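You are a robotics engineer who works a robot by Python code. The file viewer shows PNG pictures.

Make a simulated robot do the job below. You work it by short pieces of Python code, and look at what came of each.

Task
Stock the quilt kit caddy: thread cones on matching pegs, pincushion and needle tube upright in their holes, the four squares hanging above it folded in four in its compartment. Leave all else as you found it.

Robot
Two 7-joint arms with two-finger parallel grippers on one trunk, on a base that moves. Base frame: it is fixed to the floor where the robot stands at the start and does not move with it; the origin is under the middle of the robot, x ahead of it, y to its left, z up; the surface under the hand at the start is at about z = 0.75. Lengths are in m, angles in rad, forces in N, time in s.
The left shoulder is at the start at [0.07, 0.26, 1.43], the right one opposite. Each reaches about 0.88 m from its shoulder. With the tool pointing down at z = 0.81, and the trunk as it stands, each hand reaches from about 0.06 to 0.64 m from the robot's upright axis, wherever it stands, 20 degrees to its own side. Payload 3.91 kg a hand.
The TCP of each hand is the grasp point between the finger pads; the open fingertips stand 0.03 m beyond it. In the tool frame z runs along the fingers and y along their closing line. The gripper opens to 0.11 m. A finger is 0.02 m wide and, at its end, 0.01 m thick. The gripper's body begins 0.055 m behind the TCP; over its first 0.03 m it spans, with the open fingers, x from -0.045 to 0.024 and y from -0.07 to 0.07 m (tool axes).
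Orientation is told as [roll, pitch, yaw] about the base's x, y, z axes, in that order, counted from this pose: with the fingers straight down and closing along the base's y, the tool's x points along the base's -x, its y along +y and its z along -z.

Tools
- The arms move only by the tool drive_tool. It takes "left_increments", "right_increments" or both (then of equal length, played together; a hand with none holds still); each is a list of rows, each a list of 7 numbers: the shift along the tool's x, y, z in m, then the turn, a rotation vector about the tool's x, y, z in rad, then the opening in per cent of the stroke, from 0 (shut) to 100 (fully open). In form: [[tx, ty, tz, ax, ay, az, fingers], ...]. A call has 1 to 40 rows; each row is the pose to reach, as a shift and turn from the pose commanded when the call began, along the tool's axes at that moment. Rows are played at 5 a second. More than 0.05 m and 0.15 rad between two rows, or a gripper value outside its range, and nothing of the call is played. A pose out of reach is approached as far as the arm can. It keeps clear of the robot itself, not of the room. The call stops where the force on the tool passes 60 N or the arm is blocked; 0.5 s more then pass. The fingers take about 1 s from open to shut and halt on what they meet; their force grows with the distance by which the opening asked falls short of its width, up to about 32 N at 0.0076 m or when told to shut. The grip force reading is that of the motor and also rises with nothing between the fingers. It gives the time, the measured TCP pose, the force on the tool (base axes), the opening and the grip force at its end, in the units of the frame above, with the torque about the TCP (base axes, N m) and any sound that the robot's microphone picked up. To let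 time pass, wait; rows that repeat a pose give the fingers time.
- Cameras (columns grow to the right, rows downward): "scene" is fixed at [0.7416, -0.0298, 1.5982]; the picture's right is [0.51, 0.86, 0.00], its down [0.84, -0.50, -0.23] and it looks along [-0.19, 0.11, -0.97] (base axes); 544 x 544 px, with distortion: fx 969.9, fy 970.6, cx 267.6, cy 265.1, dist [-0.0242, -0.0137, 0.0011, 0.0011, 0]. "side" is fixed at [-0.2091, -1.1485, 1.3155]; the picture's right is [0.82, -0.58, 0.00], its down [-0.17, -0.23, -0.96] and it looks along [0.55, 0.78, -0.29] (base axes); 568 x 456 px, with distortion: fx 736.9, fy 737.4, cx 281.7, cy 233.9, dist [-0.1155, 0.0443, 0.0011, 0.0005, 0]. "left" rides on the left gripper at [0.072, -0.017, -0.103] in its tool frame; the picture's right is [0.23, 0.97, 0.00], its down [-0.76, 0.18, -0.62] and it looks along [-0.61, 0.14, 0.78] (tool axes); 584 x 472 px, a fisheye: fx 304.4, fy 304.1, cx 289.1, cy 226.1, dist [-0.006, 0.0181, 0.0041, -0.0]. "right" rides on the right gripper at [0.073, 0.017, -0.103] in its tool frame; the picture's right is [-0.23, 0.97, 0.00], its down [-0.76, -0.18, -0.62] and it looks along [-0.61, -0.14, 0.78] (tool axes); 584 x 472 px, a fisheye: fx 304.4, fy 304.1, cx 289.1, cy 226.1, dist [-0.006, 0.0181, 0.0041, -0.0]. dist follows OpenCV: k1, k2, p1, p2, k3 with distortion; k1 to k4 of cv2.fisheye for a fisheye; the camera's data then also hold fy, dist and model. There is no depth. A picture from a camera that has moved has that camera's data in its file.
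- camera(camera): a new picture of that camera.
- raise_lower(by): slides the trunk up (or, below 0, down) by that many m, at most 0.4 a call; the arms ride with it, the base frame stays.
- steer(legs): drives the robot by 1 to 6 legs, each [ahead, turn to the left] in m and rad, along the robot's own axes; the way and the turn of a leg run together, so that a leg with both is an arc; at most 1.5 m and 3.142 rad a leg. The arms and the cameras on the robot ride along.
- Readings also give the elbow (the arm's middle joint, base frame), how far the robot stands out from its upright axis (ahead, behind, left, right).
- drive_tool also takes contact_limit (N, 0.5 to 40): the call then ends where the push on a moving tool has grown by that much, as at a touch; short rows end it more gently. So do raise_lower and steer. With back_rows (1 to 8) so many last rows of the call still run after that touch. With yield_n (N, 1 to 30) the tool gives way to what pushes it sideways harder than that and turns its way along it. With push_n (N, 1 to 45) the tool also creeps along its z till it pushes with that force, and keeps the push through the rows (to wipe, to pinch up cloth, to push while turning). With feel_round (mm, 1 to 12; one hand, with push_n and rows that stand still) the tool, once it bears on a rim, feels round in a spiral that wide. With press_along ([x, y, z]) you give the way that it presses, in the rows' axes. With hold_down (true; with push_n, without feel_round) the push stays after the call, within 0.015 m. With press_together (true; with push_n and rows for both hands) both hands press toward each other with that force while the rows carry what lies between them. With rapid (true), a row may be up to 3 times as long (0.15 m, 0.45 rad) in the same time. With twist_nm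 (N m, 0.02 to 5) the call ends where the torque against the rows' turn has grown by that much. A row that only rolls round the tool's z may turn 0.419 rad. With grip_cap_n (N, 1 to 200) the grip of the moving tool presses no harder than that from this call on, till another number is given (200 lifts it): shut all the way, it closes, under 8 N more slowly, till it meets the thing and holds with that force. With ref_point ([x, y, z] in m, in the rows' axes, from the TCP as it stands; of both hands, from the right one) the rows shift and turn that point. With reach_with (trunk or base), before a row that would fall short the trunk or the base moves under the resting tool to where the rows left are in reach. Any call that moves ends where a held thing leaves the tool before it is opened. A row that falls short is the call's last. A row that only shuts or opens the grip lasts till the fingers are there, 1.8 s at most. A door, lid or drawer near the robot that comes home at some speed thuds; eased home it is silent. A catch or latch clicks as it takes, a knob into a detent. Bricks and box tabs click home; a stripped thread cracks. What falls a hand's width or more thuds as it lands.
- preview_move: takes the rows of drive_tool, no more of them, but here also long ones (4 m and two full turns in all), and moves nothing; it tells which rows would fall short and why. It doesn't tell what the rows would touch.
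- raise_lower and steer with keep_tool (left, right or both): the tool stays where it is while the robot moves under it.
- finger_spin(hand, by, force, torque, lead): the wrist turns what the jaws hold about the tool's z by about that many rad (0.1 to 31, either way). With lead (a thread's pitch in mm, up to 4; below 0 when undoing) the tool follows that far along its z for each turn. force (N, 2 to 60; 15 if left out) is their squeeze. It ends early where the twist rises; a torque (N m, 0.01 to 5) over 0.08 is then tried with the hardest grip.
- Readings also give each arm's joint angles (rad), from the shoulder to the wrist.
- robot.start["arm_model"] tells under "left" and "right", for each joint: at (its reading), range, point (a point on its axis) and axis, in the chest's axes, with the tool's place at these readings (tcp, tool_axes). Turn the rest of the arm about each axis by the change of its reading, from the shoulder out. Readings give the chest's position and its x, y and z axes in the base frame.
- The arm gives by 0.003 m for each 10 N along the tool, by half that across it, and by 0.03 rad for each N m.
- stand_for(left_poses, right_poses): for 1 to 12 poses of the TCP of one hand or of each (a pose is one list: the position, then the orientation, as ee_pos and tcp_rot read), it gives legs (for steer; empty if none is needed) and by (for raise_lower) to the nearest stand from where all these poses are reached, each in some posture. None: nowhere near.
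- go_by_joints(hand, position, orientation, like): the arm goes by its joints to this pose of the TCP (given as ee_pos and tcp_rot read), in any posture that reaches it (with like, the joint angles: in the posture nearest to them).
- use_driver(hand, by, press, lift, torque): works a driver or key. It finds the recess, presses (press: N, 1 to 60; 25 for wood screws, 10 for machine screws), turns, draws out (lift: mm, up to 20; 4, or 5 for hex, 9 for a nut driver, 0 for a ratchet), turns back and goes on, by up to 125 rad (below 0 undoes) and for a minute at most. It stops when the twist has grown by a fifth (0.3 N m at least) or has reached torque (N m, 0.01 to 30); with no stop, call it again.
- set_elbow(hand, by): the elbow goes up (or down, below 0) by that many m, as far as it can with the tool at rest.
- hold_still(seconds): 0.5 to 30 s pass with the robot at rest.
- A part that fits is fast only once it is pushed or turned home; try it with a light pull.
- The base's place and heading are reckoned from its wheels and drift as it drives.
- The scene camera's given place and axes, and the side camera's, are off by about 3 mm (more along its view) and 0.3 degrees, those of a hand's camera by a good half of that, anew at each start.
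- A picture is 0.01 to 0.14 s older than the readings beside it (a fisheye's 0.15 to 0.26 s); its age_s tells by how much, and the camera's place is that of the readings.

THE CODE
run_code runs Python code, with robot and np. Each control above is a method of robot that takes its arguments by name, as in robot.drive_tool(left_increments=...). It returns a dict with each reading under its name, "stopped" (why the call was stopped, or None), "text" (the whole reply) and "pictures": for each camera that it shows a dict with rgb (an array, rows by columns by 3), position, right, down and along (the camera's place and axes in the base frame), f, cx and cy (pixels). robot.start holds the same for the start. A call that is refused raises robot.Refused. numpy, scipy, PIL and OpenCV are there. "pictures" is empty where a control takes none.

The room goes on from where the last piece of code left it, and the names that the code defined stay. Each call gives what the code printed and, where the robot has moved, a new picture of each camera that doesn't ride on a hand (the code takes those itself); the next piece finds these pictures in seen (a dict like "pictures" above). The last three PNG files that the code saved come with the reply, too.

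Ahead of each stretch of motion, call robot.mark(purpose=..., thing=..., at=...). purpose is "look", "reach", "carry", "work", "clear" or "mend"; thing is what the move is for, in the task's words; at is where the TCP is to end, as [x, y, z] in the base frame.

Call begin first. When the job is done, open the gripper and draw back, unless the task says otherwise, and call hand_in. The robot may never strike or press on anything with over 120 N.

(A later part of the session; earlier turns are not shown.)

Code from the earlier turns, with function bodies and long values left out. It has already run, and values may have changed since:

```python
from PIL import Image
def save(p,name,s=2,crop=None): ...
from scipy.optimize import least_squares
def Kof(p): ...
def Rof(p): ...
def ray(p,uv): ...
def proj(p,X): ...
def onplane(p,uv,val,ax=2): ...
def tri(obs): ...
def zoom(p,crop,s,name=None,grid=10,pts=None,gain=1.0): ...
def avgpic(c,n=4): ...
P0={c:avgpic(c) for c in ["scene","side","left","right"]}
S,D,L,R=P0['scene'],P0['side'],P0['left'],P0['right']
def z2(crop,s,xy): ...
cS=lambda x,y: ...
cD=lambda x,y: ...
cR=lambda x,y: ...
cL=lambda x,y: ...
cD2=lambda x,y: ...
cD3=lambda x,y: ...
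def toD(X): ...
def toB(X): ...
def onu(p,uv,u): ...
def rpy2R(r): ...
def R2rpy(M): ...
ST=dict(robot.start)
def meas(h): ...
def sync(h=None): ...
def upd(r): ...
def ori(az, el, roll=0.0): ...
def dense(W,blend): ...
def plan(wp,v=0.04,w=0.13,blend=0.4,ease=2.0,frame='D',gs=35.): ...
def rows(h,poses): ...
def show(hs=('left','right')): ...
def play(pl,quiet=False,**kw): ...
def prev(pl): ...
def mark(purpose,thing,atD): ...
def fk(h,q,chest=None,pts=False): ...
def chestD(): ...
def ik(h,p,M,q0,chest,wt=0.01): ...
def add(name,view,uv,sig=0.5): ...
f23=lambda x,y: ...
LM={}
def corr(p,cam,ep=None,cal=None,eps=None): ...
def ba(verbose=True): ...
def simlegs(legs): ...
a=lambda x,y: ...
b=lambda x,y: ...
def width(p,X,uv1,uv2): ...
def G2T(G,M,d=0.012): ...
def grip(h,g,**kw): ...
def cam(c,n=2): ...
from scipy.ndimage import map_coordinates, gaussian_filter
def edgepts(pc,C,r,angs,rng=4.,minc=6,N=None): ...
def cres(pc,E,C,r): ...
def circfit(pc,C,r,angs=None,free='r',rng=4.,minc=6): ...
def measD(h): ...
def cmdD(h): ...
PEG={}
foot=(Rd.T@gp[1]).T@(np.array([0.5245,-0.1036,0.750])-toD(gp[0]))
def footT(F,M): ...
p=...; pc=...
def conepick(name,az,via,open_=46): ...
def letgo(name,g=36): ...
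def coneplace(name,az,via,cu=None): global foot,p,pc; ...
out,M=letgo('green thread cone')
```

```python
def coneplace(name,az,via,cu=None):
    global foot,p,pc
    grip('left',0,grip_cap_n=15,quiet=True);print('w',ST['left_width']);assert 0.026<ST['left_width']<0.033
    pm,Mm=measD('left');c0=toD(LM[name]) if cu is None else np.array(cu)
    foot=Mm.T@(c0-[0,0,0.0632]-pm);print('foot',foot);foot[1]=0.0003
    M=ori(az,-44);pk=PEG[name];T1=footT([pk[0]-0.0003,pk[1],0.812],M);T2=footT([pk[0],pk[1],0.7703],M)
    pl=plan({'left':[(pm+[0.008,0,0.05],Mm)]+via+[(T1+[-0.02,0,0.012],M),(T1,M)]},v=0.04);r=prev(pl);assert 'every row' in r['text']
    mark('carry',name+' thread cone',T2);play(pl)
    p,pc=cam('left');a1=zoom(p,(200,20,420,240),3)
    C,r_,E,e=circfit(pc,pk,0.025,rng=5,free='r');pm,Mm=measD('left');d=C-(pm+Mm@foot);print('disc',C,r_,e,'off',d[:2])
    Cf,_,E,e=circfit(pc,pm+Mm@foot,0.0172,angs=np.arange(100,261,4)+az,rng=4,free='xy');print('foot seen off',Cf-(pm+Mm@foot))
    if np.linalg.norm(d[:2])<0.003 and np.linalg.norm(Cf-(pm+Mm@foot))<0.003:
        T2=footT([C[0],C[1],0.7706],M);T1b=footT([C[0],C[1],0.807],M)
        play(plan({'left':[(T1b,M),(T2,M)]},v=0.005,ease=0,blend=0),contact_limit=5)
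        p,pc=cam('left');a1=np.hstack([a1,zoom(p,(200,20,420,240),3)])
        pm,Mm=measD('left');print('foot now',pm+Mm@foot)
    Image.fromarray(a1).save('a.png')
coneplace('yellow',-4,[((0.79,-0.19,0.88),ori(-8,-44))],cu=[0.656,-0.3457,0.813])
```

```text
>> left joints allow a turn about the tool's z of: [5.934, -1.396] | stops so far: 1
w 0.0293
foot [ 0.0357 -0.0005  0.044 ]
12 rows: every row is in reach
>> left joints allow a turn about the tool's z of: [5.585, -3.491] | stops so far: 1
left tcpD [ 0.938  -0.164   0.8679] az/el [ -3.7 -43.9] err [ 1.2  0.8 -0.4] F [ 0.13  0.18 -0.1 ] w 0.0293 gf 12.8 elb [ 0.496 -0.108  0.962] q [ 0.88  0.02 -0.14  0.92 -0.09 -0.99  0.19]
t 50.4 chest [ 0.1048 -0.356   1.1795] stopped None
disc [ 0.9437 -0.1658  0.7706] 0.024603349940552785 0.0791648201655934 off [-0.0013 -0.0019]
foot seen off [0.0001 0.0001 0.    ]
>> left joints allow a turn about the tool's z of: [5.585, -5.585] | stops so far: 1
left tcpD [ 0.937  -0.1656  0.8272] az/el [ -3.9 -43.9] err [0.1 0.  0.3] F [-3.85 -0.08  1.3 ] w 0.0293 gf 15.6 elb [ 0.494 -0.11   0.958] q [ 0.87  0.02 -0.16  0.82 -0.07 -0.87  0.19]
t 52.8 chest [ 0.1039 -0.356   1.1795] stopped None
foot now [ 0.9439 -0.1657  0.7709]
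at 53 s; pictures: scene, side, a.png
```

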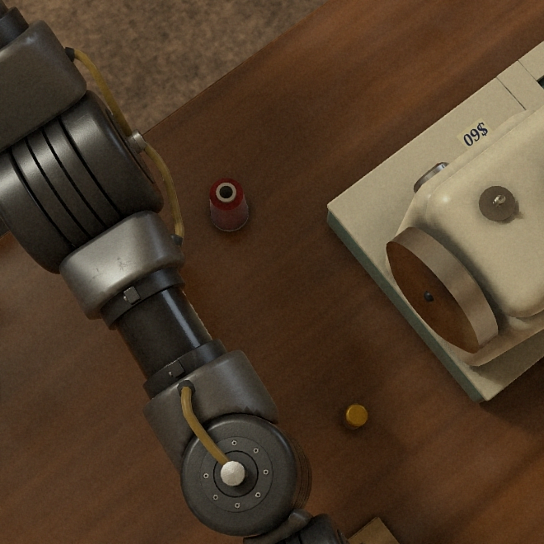

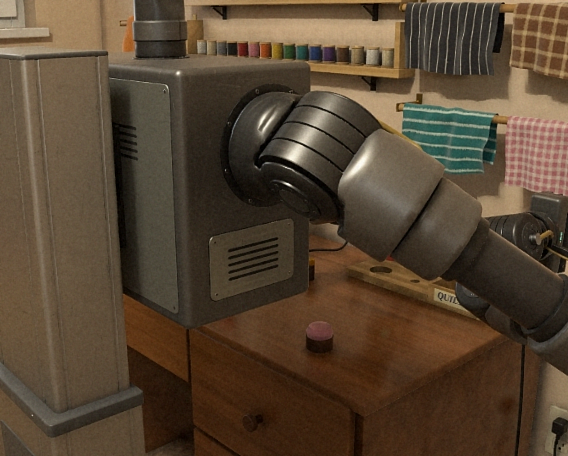

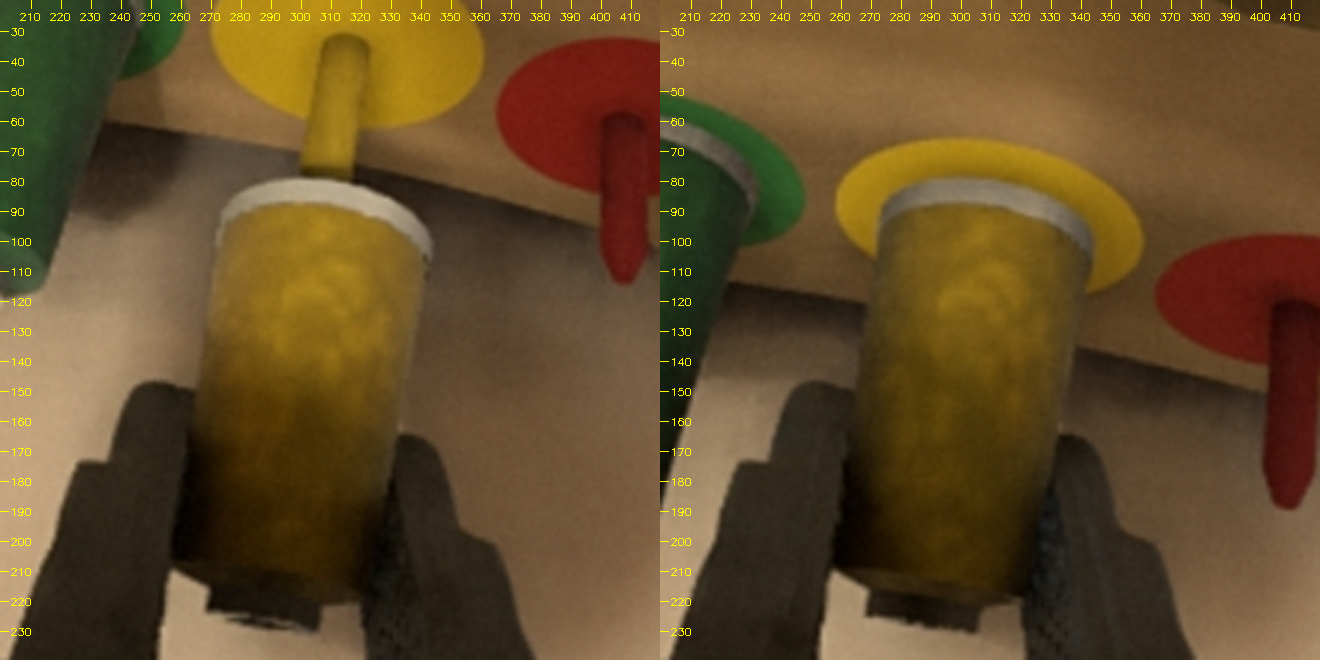

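```python
out,M=letgo('yellow thread cone')
Mr,Tr,Cf=conepick('red',10,[(out,M,36),((0.68,-0.09,0.885),ori(3,-44),46)])
```

```text
>> left joints allow a turn about the tool's z of: [5.585, -5.585] | stops so far: 1
16 rows: every row is in reach
>> left joints allow a turn about the tool's z of: [4.014, -2.967] | stops so far: 1
left tcpD [ 0.5189 -0.0109  0.8061] az/el [  9.9 -43.7] err [ 1.2  0.1 -1.2] F [ 0.11  0.09 -0.4 ] w 0.0502 gf 0.0 elb [0.169 0.164 0.907] q [-0.19  0.81 -0.59  2.38  0.77 -1.25  0.39]
t 58.3 chest [ 0.1045 -0.356   1.1796] stopped None
foot [ 0.5248 -0.0105  0.75  ] 0.017121936124738113 41 0.147583604963388 expected [ 0.5262 -0.0093  0.8136]
at 58 s; pictures: scene, side, a.png
```

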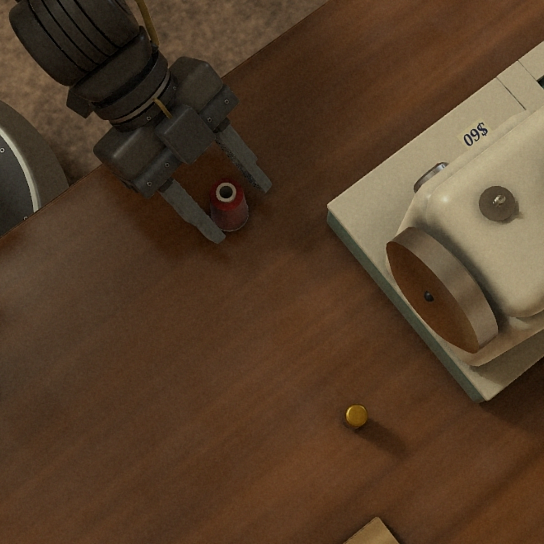

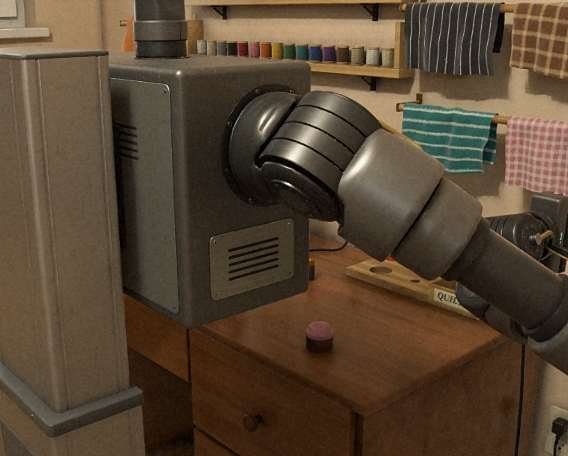

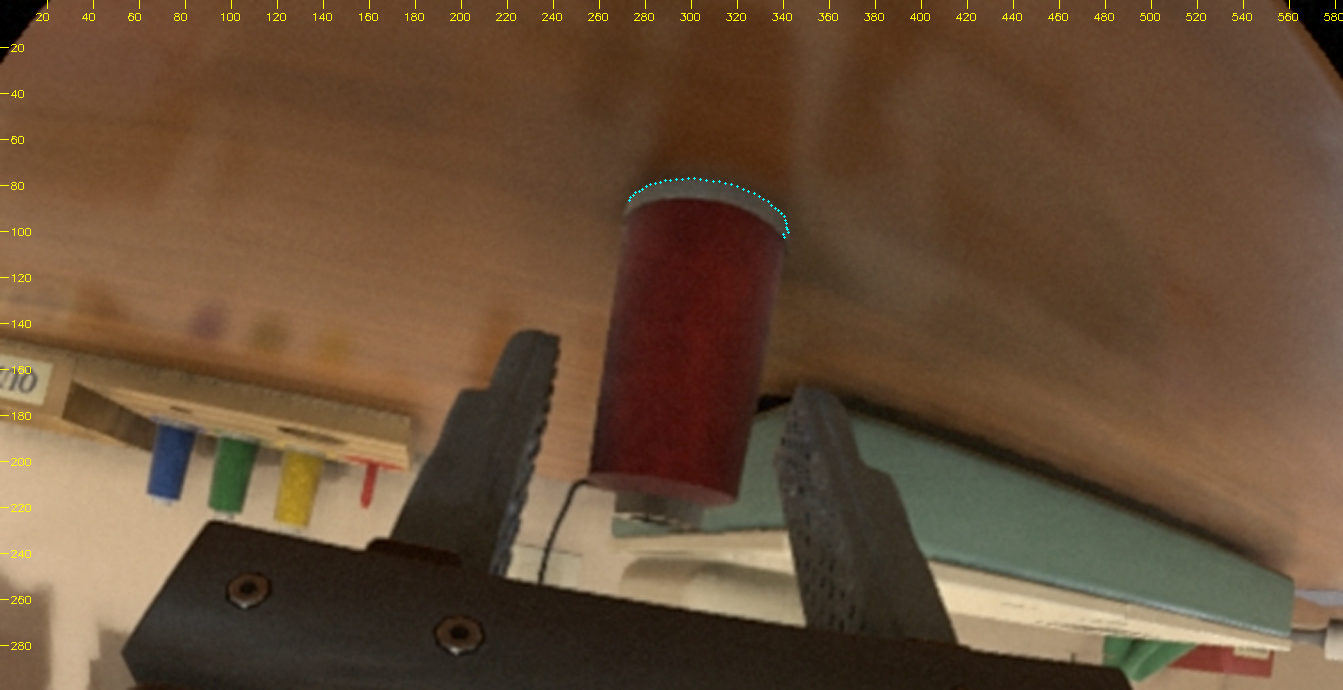

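```python
coneplace('red',0,[((0.66,-0.11,0.88),ori(3,-44)),((0.80,-0.125,0.885),ori(0,-44))],cu=[0.5255,-0.0099,0.8133])
```

```text
>> left joints allow a turn about the tool's z of: [4.014, -2.967] | stops so far: 1
w 0.0293
foot [0.0364 0.0001 0.0436]
15 rows: every row is in reach
>> left joints allow a turn about the tool's z of: [5.585, -5.585] | stops so far: 1
left tcpD [ 0.9396 -0.1089  0.8681] az/el [  0.4 -44.1] err [ 1.   1.1 -0.3] F [ 0.05  0.4  -0.2 ] w 0.0293 gf 15.5 elb [ 0.495 -0.123  0.961] q [ 0.88 -0.04  0.1   0.93  0.14 -0.99 -0.18]
t 64.6 chest [ 0.1048 -0.356   1.1794] stopped None
disc [ 0.9434 -0.1104  0.7706] 0.02480378962863556 0.05389318830524551 off [-0.0022 -0.0019]
foot seen off [ 0.0001 -0.      0.    ]
>> left joints allow a turn about the tool's z of: [5.585, -5.585] | stops so far: 1 | stopped in row 9 (left hand): the force on the tool changed by as much as was asked; the commanded pose now lies on the row's line, as far along as the tool got
left tcpD [ 0.9381 -0.1102  0.8291] az/el [  0.3 -44. ] err [0. 0. 0.] F [-0.26  0.34  0.7 ] w 0.0289 gf 14.5 elb [ 0.491 -0.122  0.956] q [ 0.86 -0.04  0.11  0.84  0.12 -0.88 -0.17]
t 67.2 chest [ 0.1044 -0.3561  1.1793] stopped stopped in row 9 (left hand): the force on the tool changed by as much as was asked; the commanded pose now lies on the row's line, as far along as the tool got
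foot now [ 0.9442 -0.1097  0.7727]
at 67 s; pictures: scene, side, a.png
```

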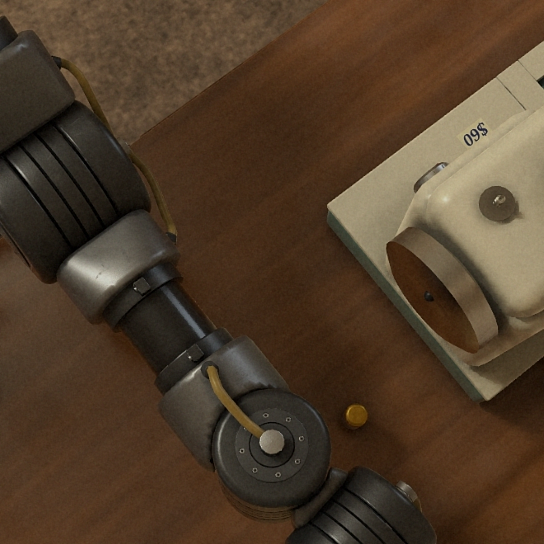

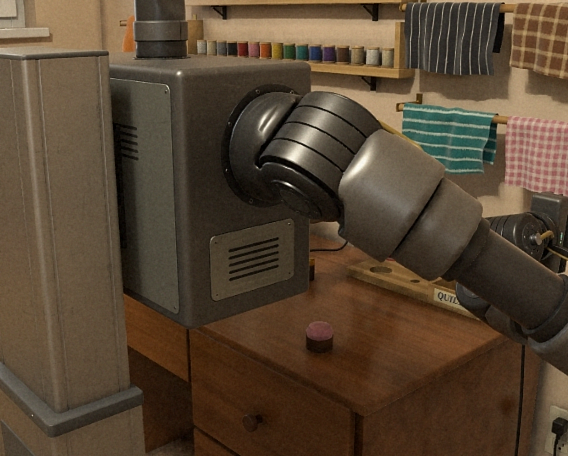

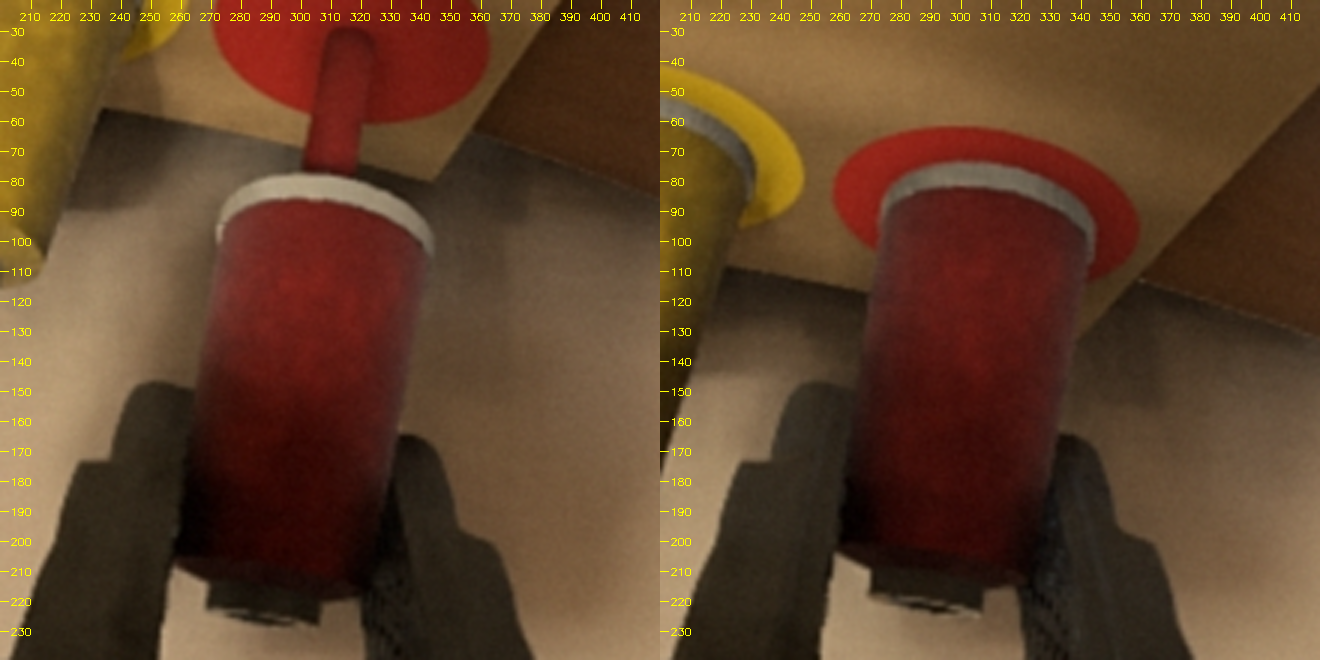

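```python
out,M=letgo('red thread cone')
Mq=ori(-28,-58);q0=np.array([0.5047,-0.295,0.784]);Tq=G2T(q0,Mq,0.018)
pl=plan({'left':[(out,M,36),((0.72,-0.19,0.89),ori(-12,-50),60),(Tq+[0,0,0.045],Mq,68)]},v=0.045);r=prev(pl);assert 'every row' in r['text']
mark('reach','pincushion',Tq);play(pl)
p,pc=cam('left',3);PQ1=(p,pc)
zoom(p,(0,0,584,300),2.3,'a.png',grid=20,gain=1.3,pts=proj(pc,toB([[q0[0],q0[1],z] for z in(0.75,0.772,0.778,0.793)])))
```

```text
>> left joints allow a turn about the tool's z of: [5.585, -5.585] | stops so far: 1
14 rows: every row is in reach
>> left joints allow a turn about the tool's z of: [0.0, -2.793] | stops so far: 1
left tcpD [ 0.4957 -0.2899  0.8437] az/el [-27.9 -57.9] err [-0.6  0.5 -0.6] F [-0.07  0.21  0.1 ] w 0.073 gf 0.0 elb [ 0.24  -0.072  0.805] q [ 0.08  0.13 -0.66  2.39  0.07 -1.83  0.19]
t 71.8 chest [ 0.1045 -0.3562  1.1799] stopped None
at 72 s; pictures: scene, side, a.png
```

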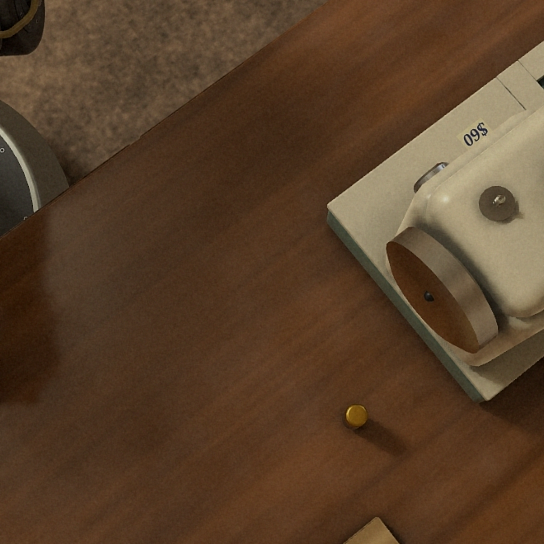

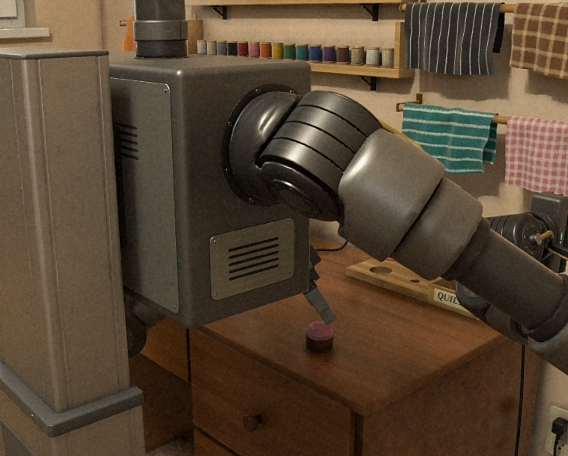

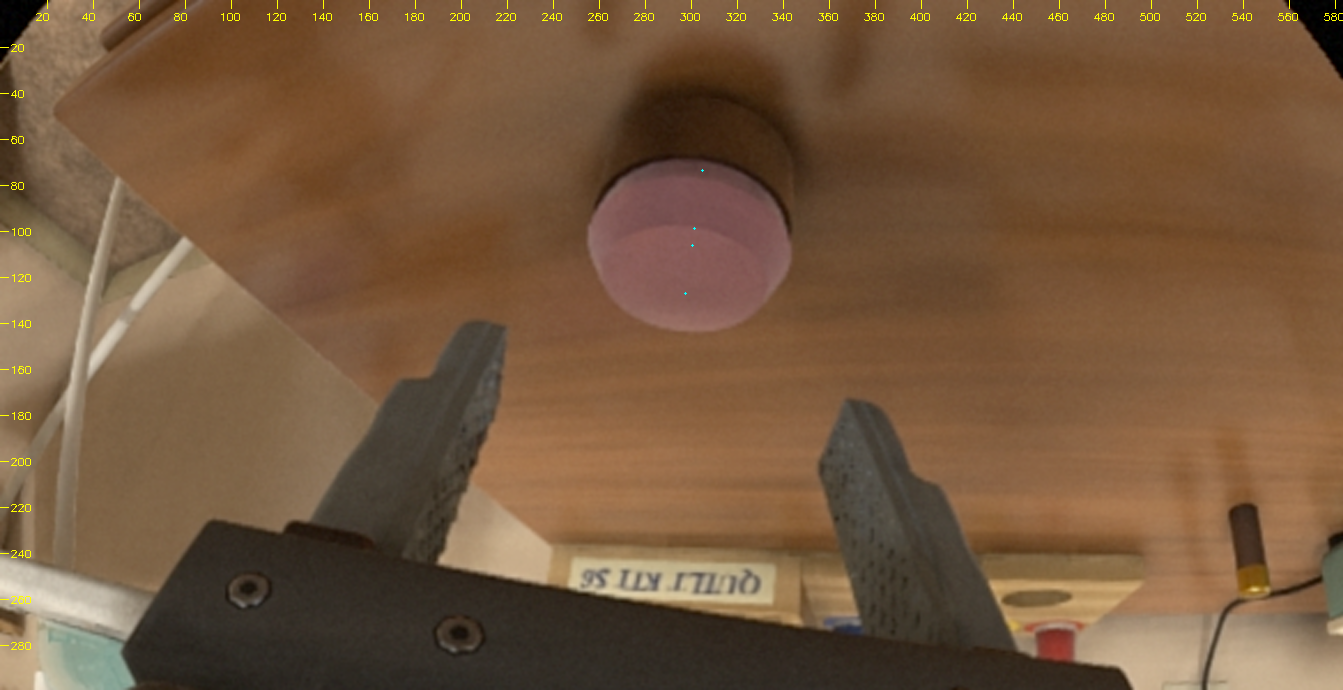

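```python
az=-28
Cb,rb,E1,e=circfit(pc,[0.5047,-0.295,0.750],0.023,angs=np.arange(100,261,4)+az,rng=4,minc=2);print('bottom',Cb,rb,len(E1),e)
EE=[E1]
for z in (0.772,0.774,0.776):
    C,r_,E,e=circfit(pc,[0.5047,-0.295,z],0.0235,angs=np.arange(110,251,4)+az,rng=7);print('pink low',C,r_,len(E),e)
EE.append(E)
for z in (0.790,0.793):
    C,r_,E,e=circfit(pc,[0.5047,-0.295,z],0.017,angs=np.arange(0,360,6),rng=6,minc=2);print('top',C,r_,len(E),e)
EE.append(E)
zoom(p,(240,25,360,155),8,'a.png',pts=np.vstack(EE),gain=1.8)
Dc=corr(P0['side'],'side');R0c=corr(R,'right',0)
print(toD(tri([(Dc,cD(717.5,548)),(R0c,cR(252,66))])[0]), toD(tri([(Dc,cD(717.5,548)),(pc,f23(690,245))])[0]))
def ring(C,r,n=36): t=np.linspace(0,2*np.pi,n,endpoint=False);return toB(np.array(C)+r*np.c_[np.cos(t),np.sin(t),0*t])
zoom(P0['side'],(295,310,345,360),16,'b.png',gain=1.5,pts=proj(Dc,np.vstack([ring([0.5047,-0.295,z],r) for z,r in[(0.75,.023),(0.774,.0235),(0.792,.017)]])))
```

```text
bottom [ 0.5046 -0.2954  0.75  ] 0.024154820829684225 33 0.14163187007055258
pink low [ 0.5048 -0.2956  0.772 ] 0.022531206637059167 36 0.07126249068743644
pink low [ 0.5028 -0.2949  0.774 ] 0.02216155269273981 36 0.0711178190287445
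pink low [ 0.5009 -0.2941  0.776 ] 0.021792594595209856 36 0.07145616217169523
top [ 0.5046 -0.2957  0.79  ] 0.019200223823309256 58 0.10486537920301192
top [ 0.5012 -0.2944  0.793 ] 0.01864445840948622 58 0.10400504858642706
[ 0.5046 -0.2937  0.78  ] [ 0.5023 -0.2947  0.7806]
at 72 s; pictures: a.png, b.png
```

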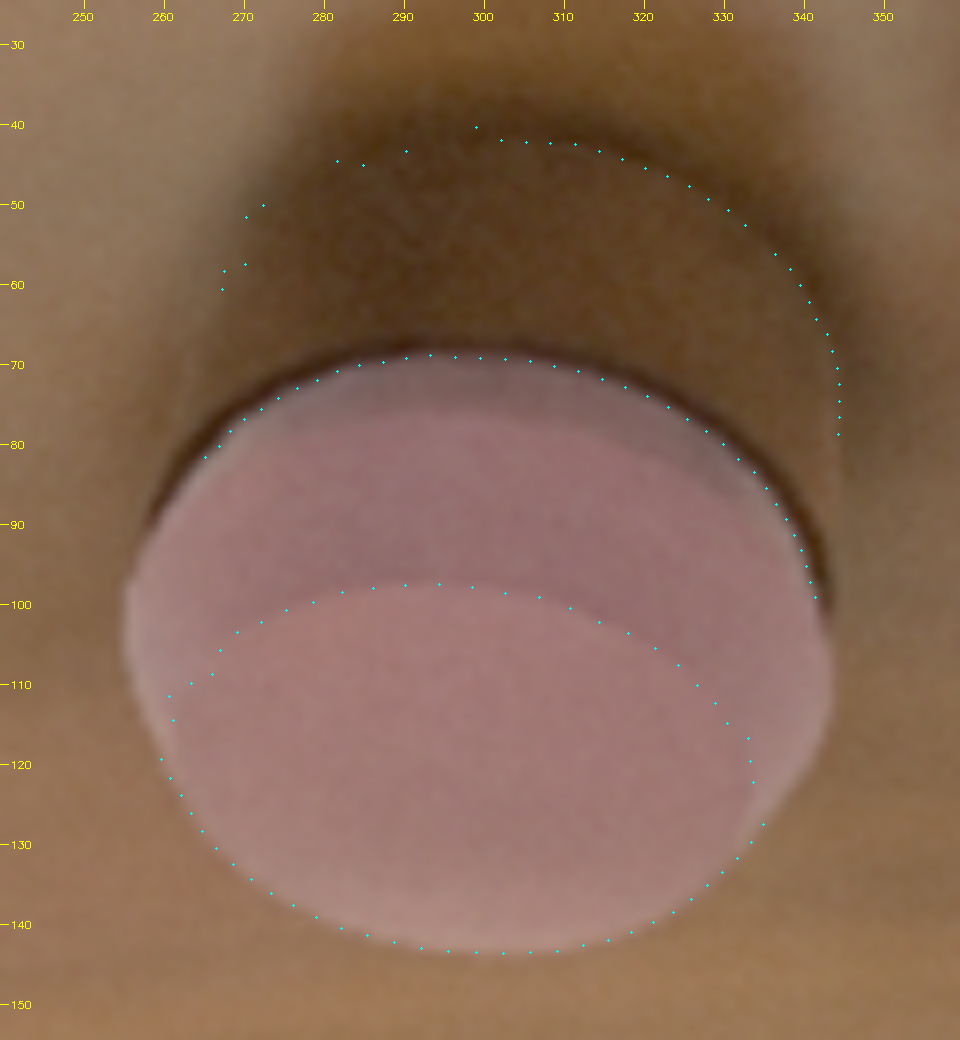

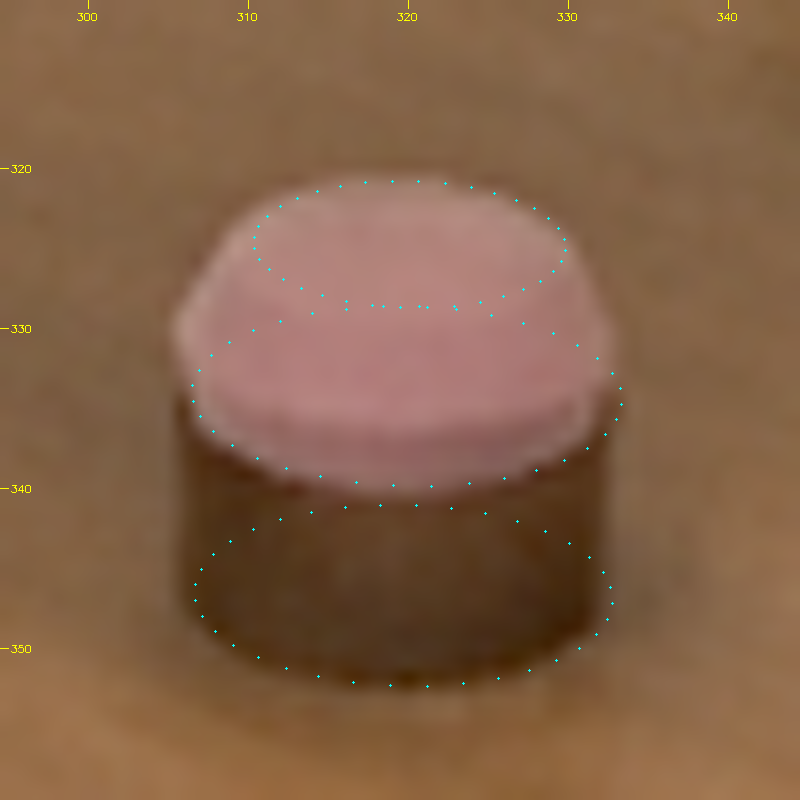

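```python
q0=np.array([0.5042,-0.2952,0.7835]);Tq=G2T(q0,Mq,0.018)
mark('reach','pincushion',Tq);play(plan({'left':[(Tq,Mq,60)]},v=0.025),quiet=True)
p0_,pc0_=cam('left',3)
grip('left',0,grip_cap_n=15)
pm,Mm=measD('left');pg,pgc=cam('left',3)
for pp in (pc0_,pgc):
    C,r_,E,e=circfit(pp,[0.5042,-0.2952,0.772],0.0225,angs=np.arange(125,236,3)+az,rng=5);print('pink low',C,r_,len(E),e)
    C2,r_,E2,e=circfit(pp,[0.5042,-0.2952,0.790],0.0192,angs=np.arange(0,360,5),rng=4,minc=2);print('top',C2,r_,len(E2),e)
    C3,r_,E3,e=circfit(pp,[0.5042,-0.2952,0.750],0.0238,angs=np.arange(100,261,4)+az,rng=4,minc=2);print('bottom',C3,r_,len(E3),e)
zoom(pg,(220,70,380,240),5,'a.png',pts=np.vstack([E,E2,E3]),gain=1.8)
foot=Mm.T@(np.array([0.5042,-0.2952,0.750])-pm);print(foot)
hP=toD(LM['hP']);Mh=ori(-4,-58);H=footT([hP[0]-0.045,hP[1],0.815],Mh)
pl=plan({'left':[(pm+[0.01,0.003,0.04],Mq),((0.66,-0.2,0.865),ori(-12,-58)),(H,Mh)]},v=0.04);r=prev(pl)
if 'every row' in r['text'] and 0.04<ST['left_width']<0.051:
    mark('carry','pincushion',footT([hP[0],hP[1],0.757],Mh));play(pl)
    p,pc=cam('left',3);zoom(p,(0,0,584,300),2.3,'b.png',grid=20,gain=1.3,pts=proj(pc,[LM['hP'],LM['hT']]))
```

```text
>> left joints allow a turn about the tool's z of: [3.142, -2.793] | stops so far: 1
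>> left joints allow a turn about the tool's z of: [3.142, -2.793] | stops so far: 1
left tcpD [ 0.4961 -0.2907  0.798 ] az/el [-28.  -58.1] err [ 0.3  0.1 -0.8] F [-0.53  0.58  0.6 ] w 0.0471 gf 15.7 elb [ 0.217 -0.053  0.804] q [ 0.01  0.18 -0.67  2.3   0.06 -1.66  0.21]
t 74.8 chest [ 0.1045 -0.3561  1.1799] stopped None
pink low [ 0.5041 -0.2946  0.772 ] 0.021929895293613957 37 0.0769891032871977
top [ 0.5039 -0.2946  0.79  ] 0.018844191406796648 66 0.20515062751241042
bottom [ 0.503 -0.294  0.75 ] 0.022451789503930168 38 0.24044449213454405
pink low [ 0.5072 -0.2956  0.772 ] 0.022594847460588097 37 0.07663702574068482
top [ 0.5044 -0.2952  0.79  ] 0.01930386292089613 48 0.42922479536448827
bottom [ 0.5072 -0.2955  0.75  ] 0.024736256838152695 38 0.24944141049025176
[ 0.0175 -0.0002  0.0457]
12 rows: left hand would fall short: row 5, 6, 7, 8, 9, 10, 11, 12 (row 5: the arm would meet the robot's body; short by 0.037 m and 0.052 rad; another posture of the arm reaches the last pose; with reach_with the robot looks for a place from which the rows are in reach)
at 75 s; pictures: scene, side, a.png
```

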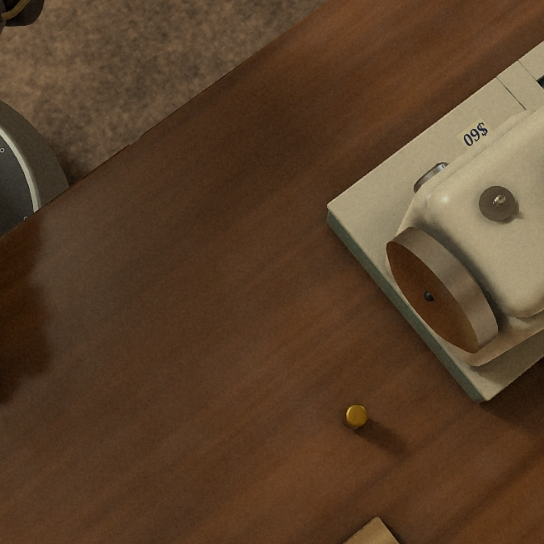

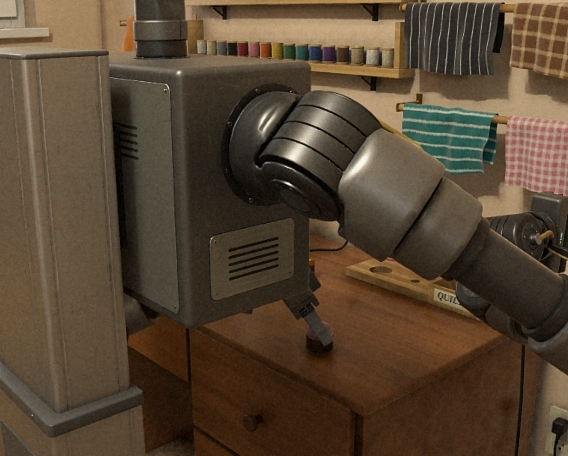

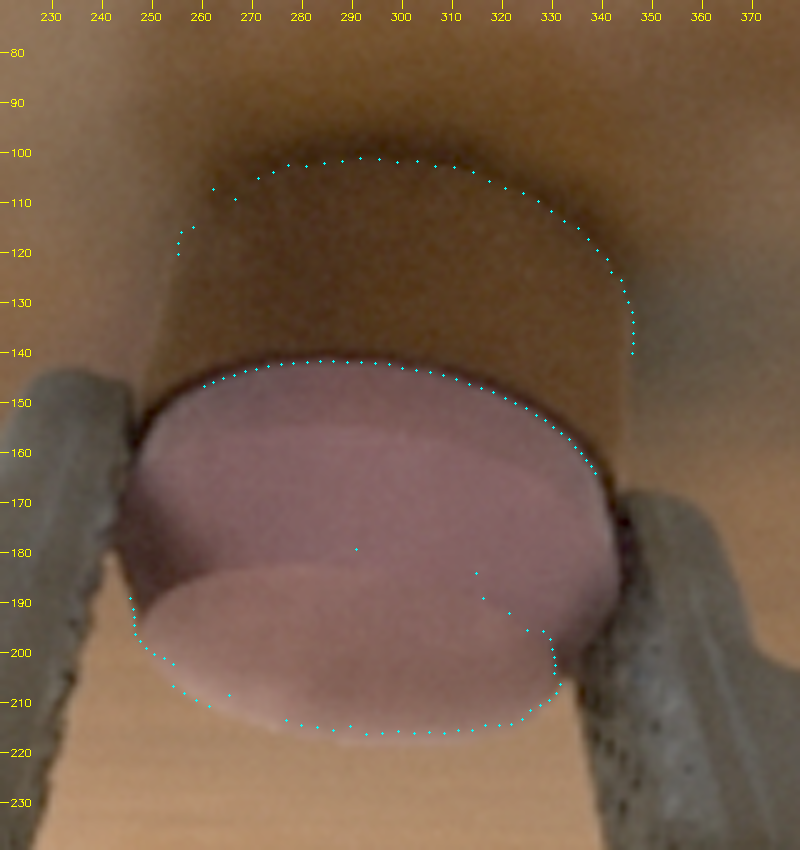

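```python
def circ_pts(C,A,h,r,t):
    e1=np.cross([0,1,0],A);e1/=np.linalg.norm(e1);e2=np.cross(A,e1)
    return C+A*h+r*(np.cos(t)[:,None]*e1+np.sin(t)[:,None]*e2)
def edge2(pc,f,angs,rng,minc):
    im=gaussian_filter(pc['rgb'].astype(float),(0.7,0.7,0));out=[];ts=[]
    Q=proj(pc,toB(f(angs)));Tg=proj(pc,toB(f(angs+.01)))-Q
    for t,q,tg in zip(angs,Q,Tg):
        n=np.array([tg[1],-tg[0]]);n/=np.linalg.norm(n);s=np.arange(-rng,rng+.01,.125);xy=q+s[:,None]*n;tt=tg/np.linalg.norm(tg)
        smp=lambda xy:np.mean([np.stack([map_coordinates(im[...,k],[xy[:,1]+o*tt[1],xy[:,0]+o*tt[0]],order=1,mode='nearest') for k in range(3)],1) for o in(-1,0,1)],0)
        g=np.linalg.norm(smp(xy+.7*n)-smp(xy-.7*n),axis=1);i=g.argmax()
        if g[i]>minc and 1<i<len(s)-2:
            m=(np.abs(s-s[i])<1.2);wg=np.maximum(g[m]-.6*g[i],0);out.append(q+n*(s[m]@wg/wg.sum()));ts.append(t)
    return np.array(out).reshape(-1,2)
def polyres(pc,P3,E):
    Q=proj(pc,toB(P3));d=np.linalg.norm(E[:,None]-Q[None,:-1],axis=2);i=d.argmin(1);tg=Q[i+1]-Q[i];n=np.c_[tg[:,1],-tg[:,0]];n/=np.linalg.norm(n,axis=1)[:,None];return ((E-Q[i])*n).sum(1)
rad=lambda a0,a1,st=3:np.radians(np.arange(a0,a1+1,st)+az)
RINGS=[(0.0,0.0235,(115,255)),(0.022,0.0222,(125,235)),(0.040,0.019,(130,230)),(0.040,0.019,(-50,50))]
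tt=np.linspace(-np.pi,3*np.pi/1.5,900)
def posefit(pc,x0,rings,fix=None,rng=4):
    x=np.array(x0,float)
    ax=lambda x:np.array([x[3],x[4],1])/np.linalg.norm([x[3],x[4],1])
    for it in range(3):
        Es=[edge2(pc,lambda t:circ_pts(x[:3],ax(x),h,r,t),rad(*an),rng if it==0 else 2.5,1.5) for h,r,an in rings]
        def f(y): return np.concatenate([polyres(pc,circ_pts(y[:3],ax(y),h,r,np.radians(np.linspace(an[0]-40,an[1]+40,300)+az)),E) for (h,r,an),E in zip(rings,Es) if len(E)]+[(y-x0)/np.array(fix)])
        s=least_squares(f,x,loss='cauchy',f_scale=.5,x_scale=[1e-3]*3+[.03]*2);x=s.x
    return x,np.vstack(Es),np.median(np.abs(s.fun))
# calibrate the rings on the two pictures with the cushion standing free
cs=[PQ1[1],pc0_];Z=np.array([0,0,1.]);C0=np.array([0.5042,-0.295,0.75])
Es=[[edge2(c_,lambda t:circ_pts(C0,Z,h,r,t),rad(*an),3.5,1.5) for h,r,an in RINGS] for c_ in cs]
def f(y):
    rr=[(0,y[4]),(y[5],y[6]),(y[7],y[8]),(y[7],y[8])];o=[]
    for j,c_ in enumerate(cs):
        C=np.r_[y[:2]+(j-.5)*y[2:4],0.75]
        for (h,r),(_,_,an),E in zip(rr,RINGS,Es[j]): o.append(polyres(c_,circ_pts(C,Z,h,r,np.radians(np.linspace(an[0]-40,an[1]+40,300)+az)),E))
    return np.concatenate(o+[y[2:4]/0.0003])
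s=least_squares(f,[0.5042,-0.295,0,0,0.0235,0.022,0.0222,0.04,0.019],loss='cauchy',f_scale=.5,x_scale=1e-3);y=s.x;print(y,np.median(np.abs(s.fun)))
RINGS=[(0,y[4],(115,255)),(y[5],y[6],(125,235)),(y[7],y[8],(130,230)),(y[7],y[8],(-50,50))]
ims=[]
for c_,pp in((pc0_,p0_),(pgc,pg)):
    x,E,e=posefit(c_,[y[0],y[1],0.75,0,0],RINGS,[.003,.003,.002,.1,.05],rng=5);print(x,e);ims.append(zoom(pp,(225,85,365,230),5,pts=E,gain=1.8))
Image.fromarray(np.hstack(ims)).save('a.png')
for wp in ([(pm+[0.015,0.003,0.02],Mq),((0.68,-0.2,0.83),ori(-12,-58)),(H,Mh)],):
    pl=plan({'left':wp},v=0.04);r=prev(pl)
```

```text
[ 0.5052 -0.2955  0.      0.0007  0.0247  0.0216  0.0226  0.0395  0.0192] 0.14348584239596684
[ 0.5052 -0.2955  0.7498  0.0063  0.006 ] 0.18050044572872548
[ 0.5067 -0.2956  0.7496  0.0314 -0.0095] 0.19402424671366547
11 rows: every row is in reach
at 75 s; pictures: scene, side, a.png
```

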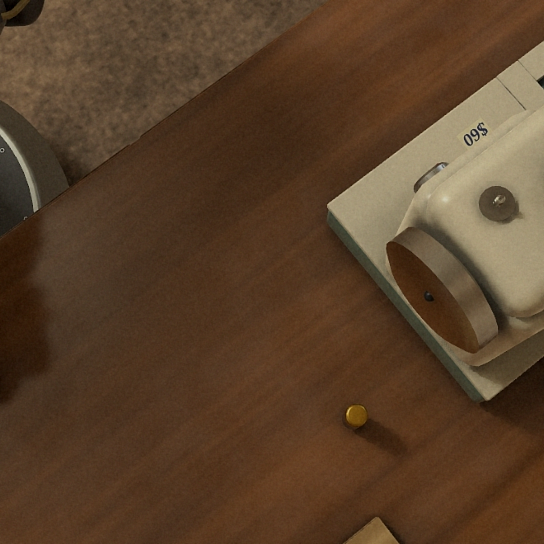

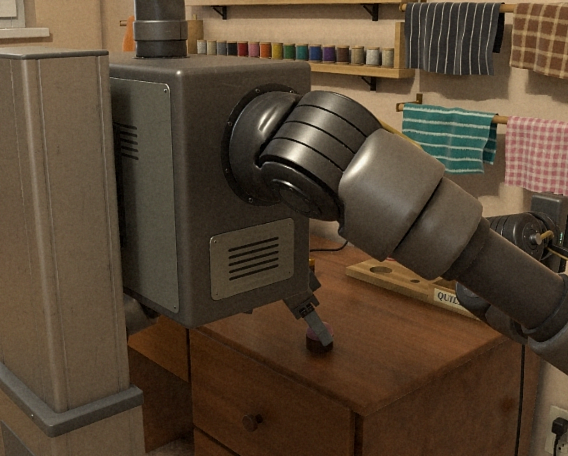

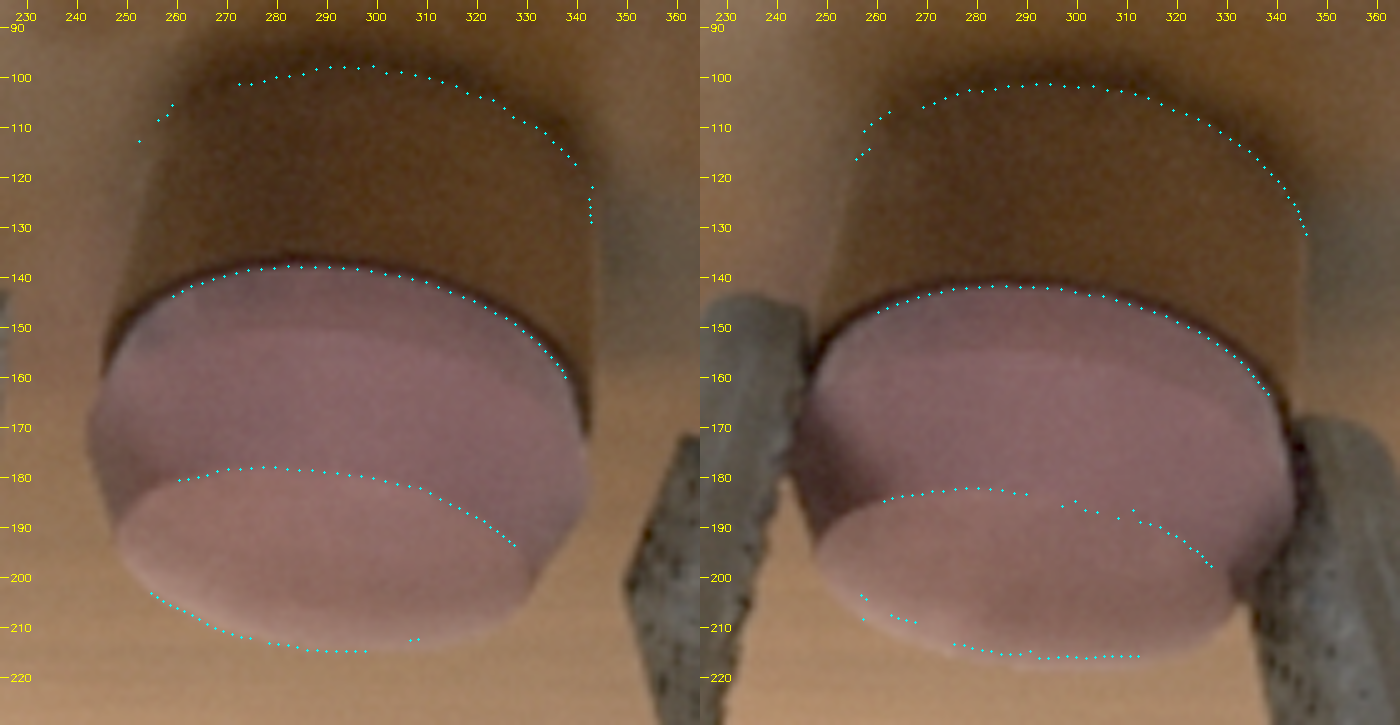

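```python
foot=Mm.T@(np.array([0.5060,-0.2956,0.750])-pm);print(foot)
H=footT([hP[0]-0.03,hP[1],0.815],Mh)
pl=plan({'left':[(pm+[0.012,0.003,0.022],Mq),((0.68,-0.2,0.83),ori(-12,-58)),(H,Mh)]},v=0.04);r=prev(pl);assert 'every row' in r['text']
mark('carry','pincushion',footT([hP[0],hP[1],0.757],Mh));play(pl)
p,pc=cam('left',4);zoom(p,(0,0,584,300),2.3,'b.png',grid=20,gain=1.3,pts=proj(pc,[LM['hP'],LM['hT']]))
```

```text
[0.016  0.0003 0.0466]
12 rows: every row is in reach
>> left joints allow a turn about the tool's z of: [5.76, -2.793] | stops so far: 1
left tcpD [ 0.8166 -0.1448  0.8629] az/el [ -4.2 -58.1] err [ 0.8  0.4 -0.1] F [ 0.32  0.16 -0.3 ] w 0.0467 gf 15.4 elb [ 0.435 -0.123  0.896] q [ 0.64 -0.03 -0.07  1.46  0.26 -1.54 -0.22]
t 77.6 chest [ 0.1048 -0.356   1.1799] stopped None
at 78 s; pictures: scene, side, b.png
```

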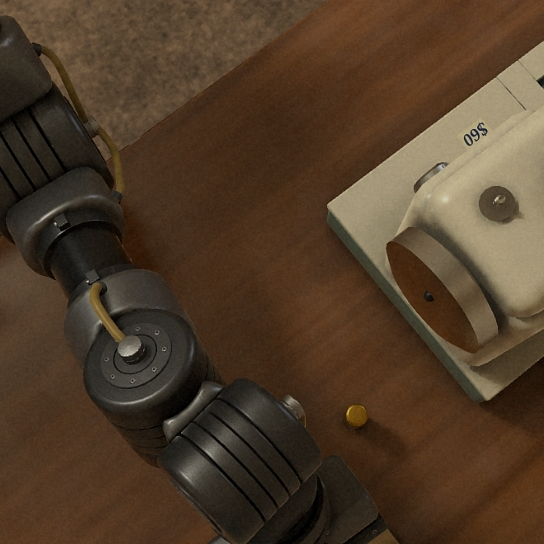

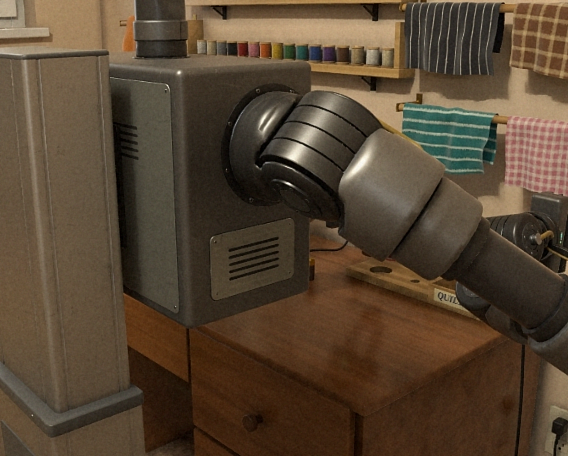

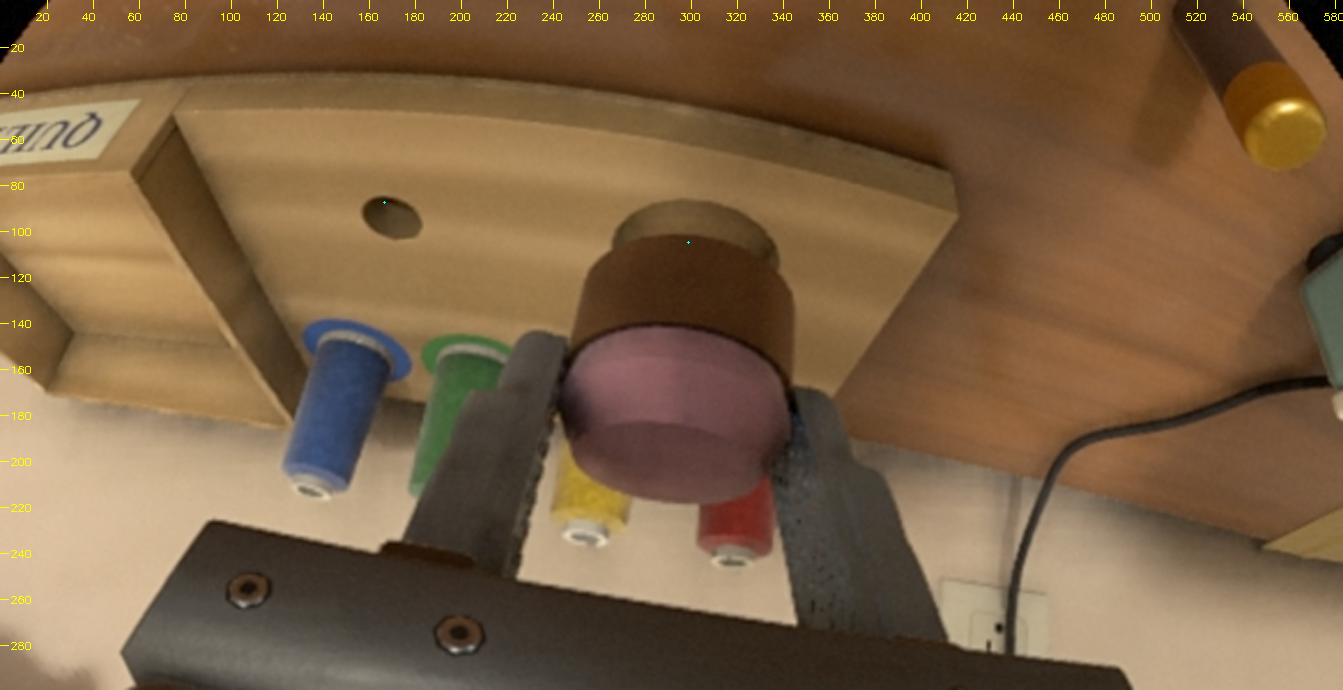

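```python
PH2=(p,pc)
for z in (0.769,0.770,0.771):
    CT,rT,ET,e=circfit(pc,[0.86,-0.241,z],0.010,rng=7);print('hT',CT,rT,len(ET),e)
    CP,rP,EP_,e=circfit(pc,[0.861,-0.146,z],0.0255,angs=np.arange(85,276,4),rng=7);print('hP',CP,rP,len(EP_),e)
CB,rB,EB,e=circfit(pc,PEG['blue'],0.025,angs=np.arange(60,290,4),rng=4);print('blue disc',CB,rB,e)
print('corner',toD(onplane(pc,f23(959,213),0.770)),toD(LM['caddy_corner']),'boxFL',toD(onplane(pc,f23(137,178),0.793)),toD(LM['boxFL']))
pm,Mm=measD('left');az=-4
F=pm+Mm@foot;x,E,e=posefit(pc,[*F,0,0],RINGS,[.003,.003,.002,.1,.05],rng=4);print(F,x,e)
zoom(p,(120,50,430,240),4.4,'a.png',gain=1.3,pts=np.vstack([ET,EP_,EB,E,proj(pc,[LM['caddy_corner'],toB(PEG['blue']+[0,0,.0632]),toB(PEG['yellow']+[0,0,.0632])])]))
zoom(p,(240,70,360,230),8,'b.png',gain=1.5)
```

```text
hT [ 0.8621 -0.2388  0.769 ] 0.010142528960063499 60 0.07574265780206624
hP [ 0.8632 -0.1426  0.769 ] 0.02569393947576064 46 0.07553707734838147
hT [ 0.861  -0.2382  0.77  ] 0.010072296553100952 60 0.07577395778843507
hP [ 0.862  -0.1427  0.77  ] 0.02551598816434641 46 0.07554372814940347
hT [ 0.8599 -0.2377  0.771 ] 0.010001997207921401 60 0.0757119041063696
hP [ 0.8609 -0.1428  0.771 ] 0.02533814638797979 46 0.07553580009244806
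blue disc [ 0.9464 -0.2733  0.7706] 0.024864232437447863 0.06052551351805881
corner [ 0.8181 -0.077   0.77  ] [ 0.8143 -0.0793  0.7685] boxFL [ 0.8209 -0.3045  0.793 ] [ 0.8119 -0.3043  0.7913]
[ 0.8277 -0.1454  0.8149] [ 0.8274 -0.145   0.8162  0.0062  0.0019] 0.14644539307350363
at 78 s; pictures: a.png, b.png
```

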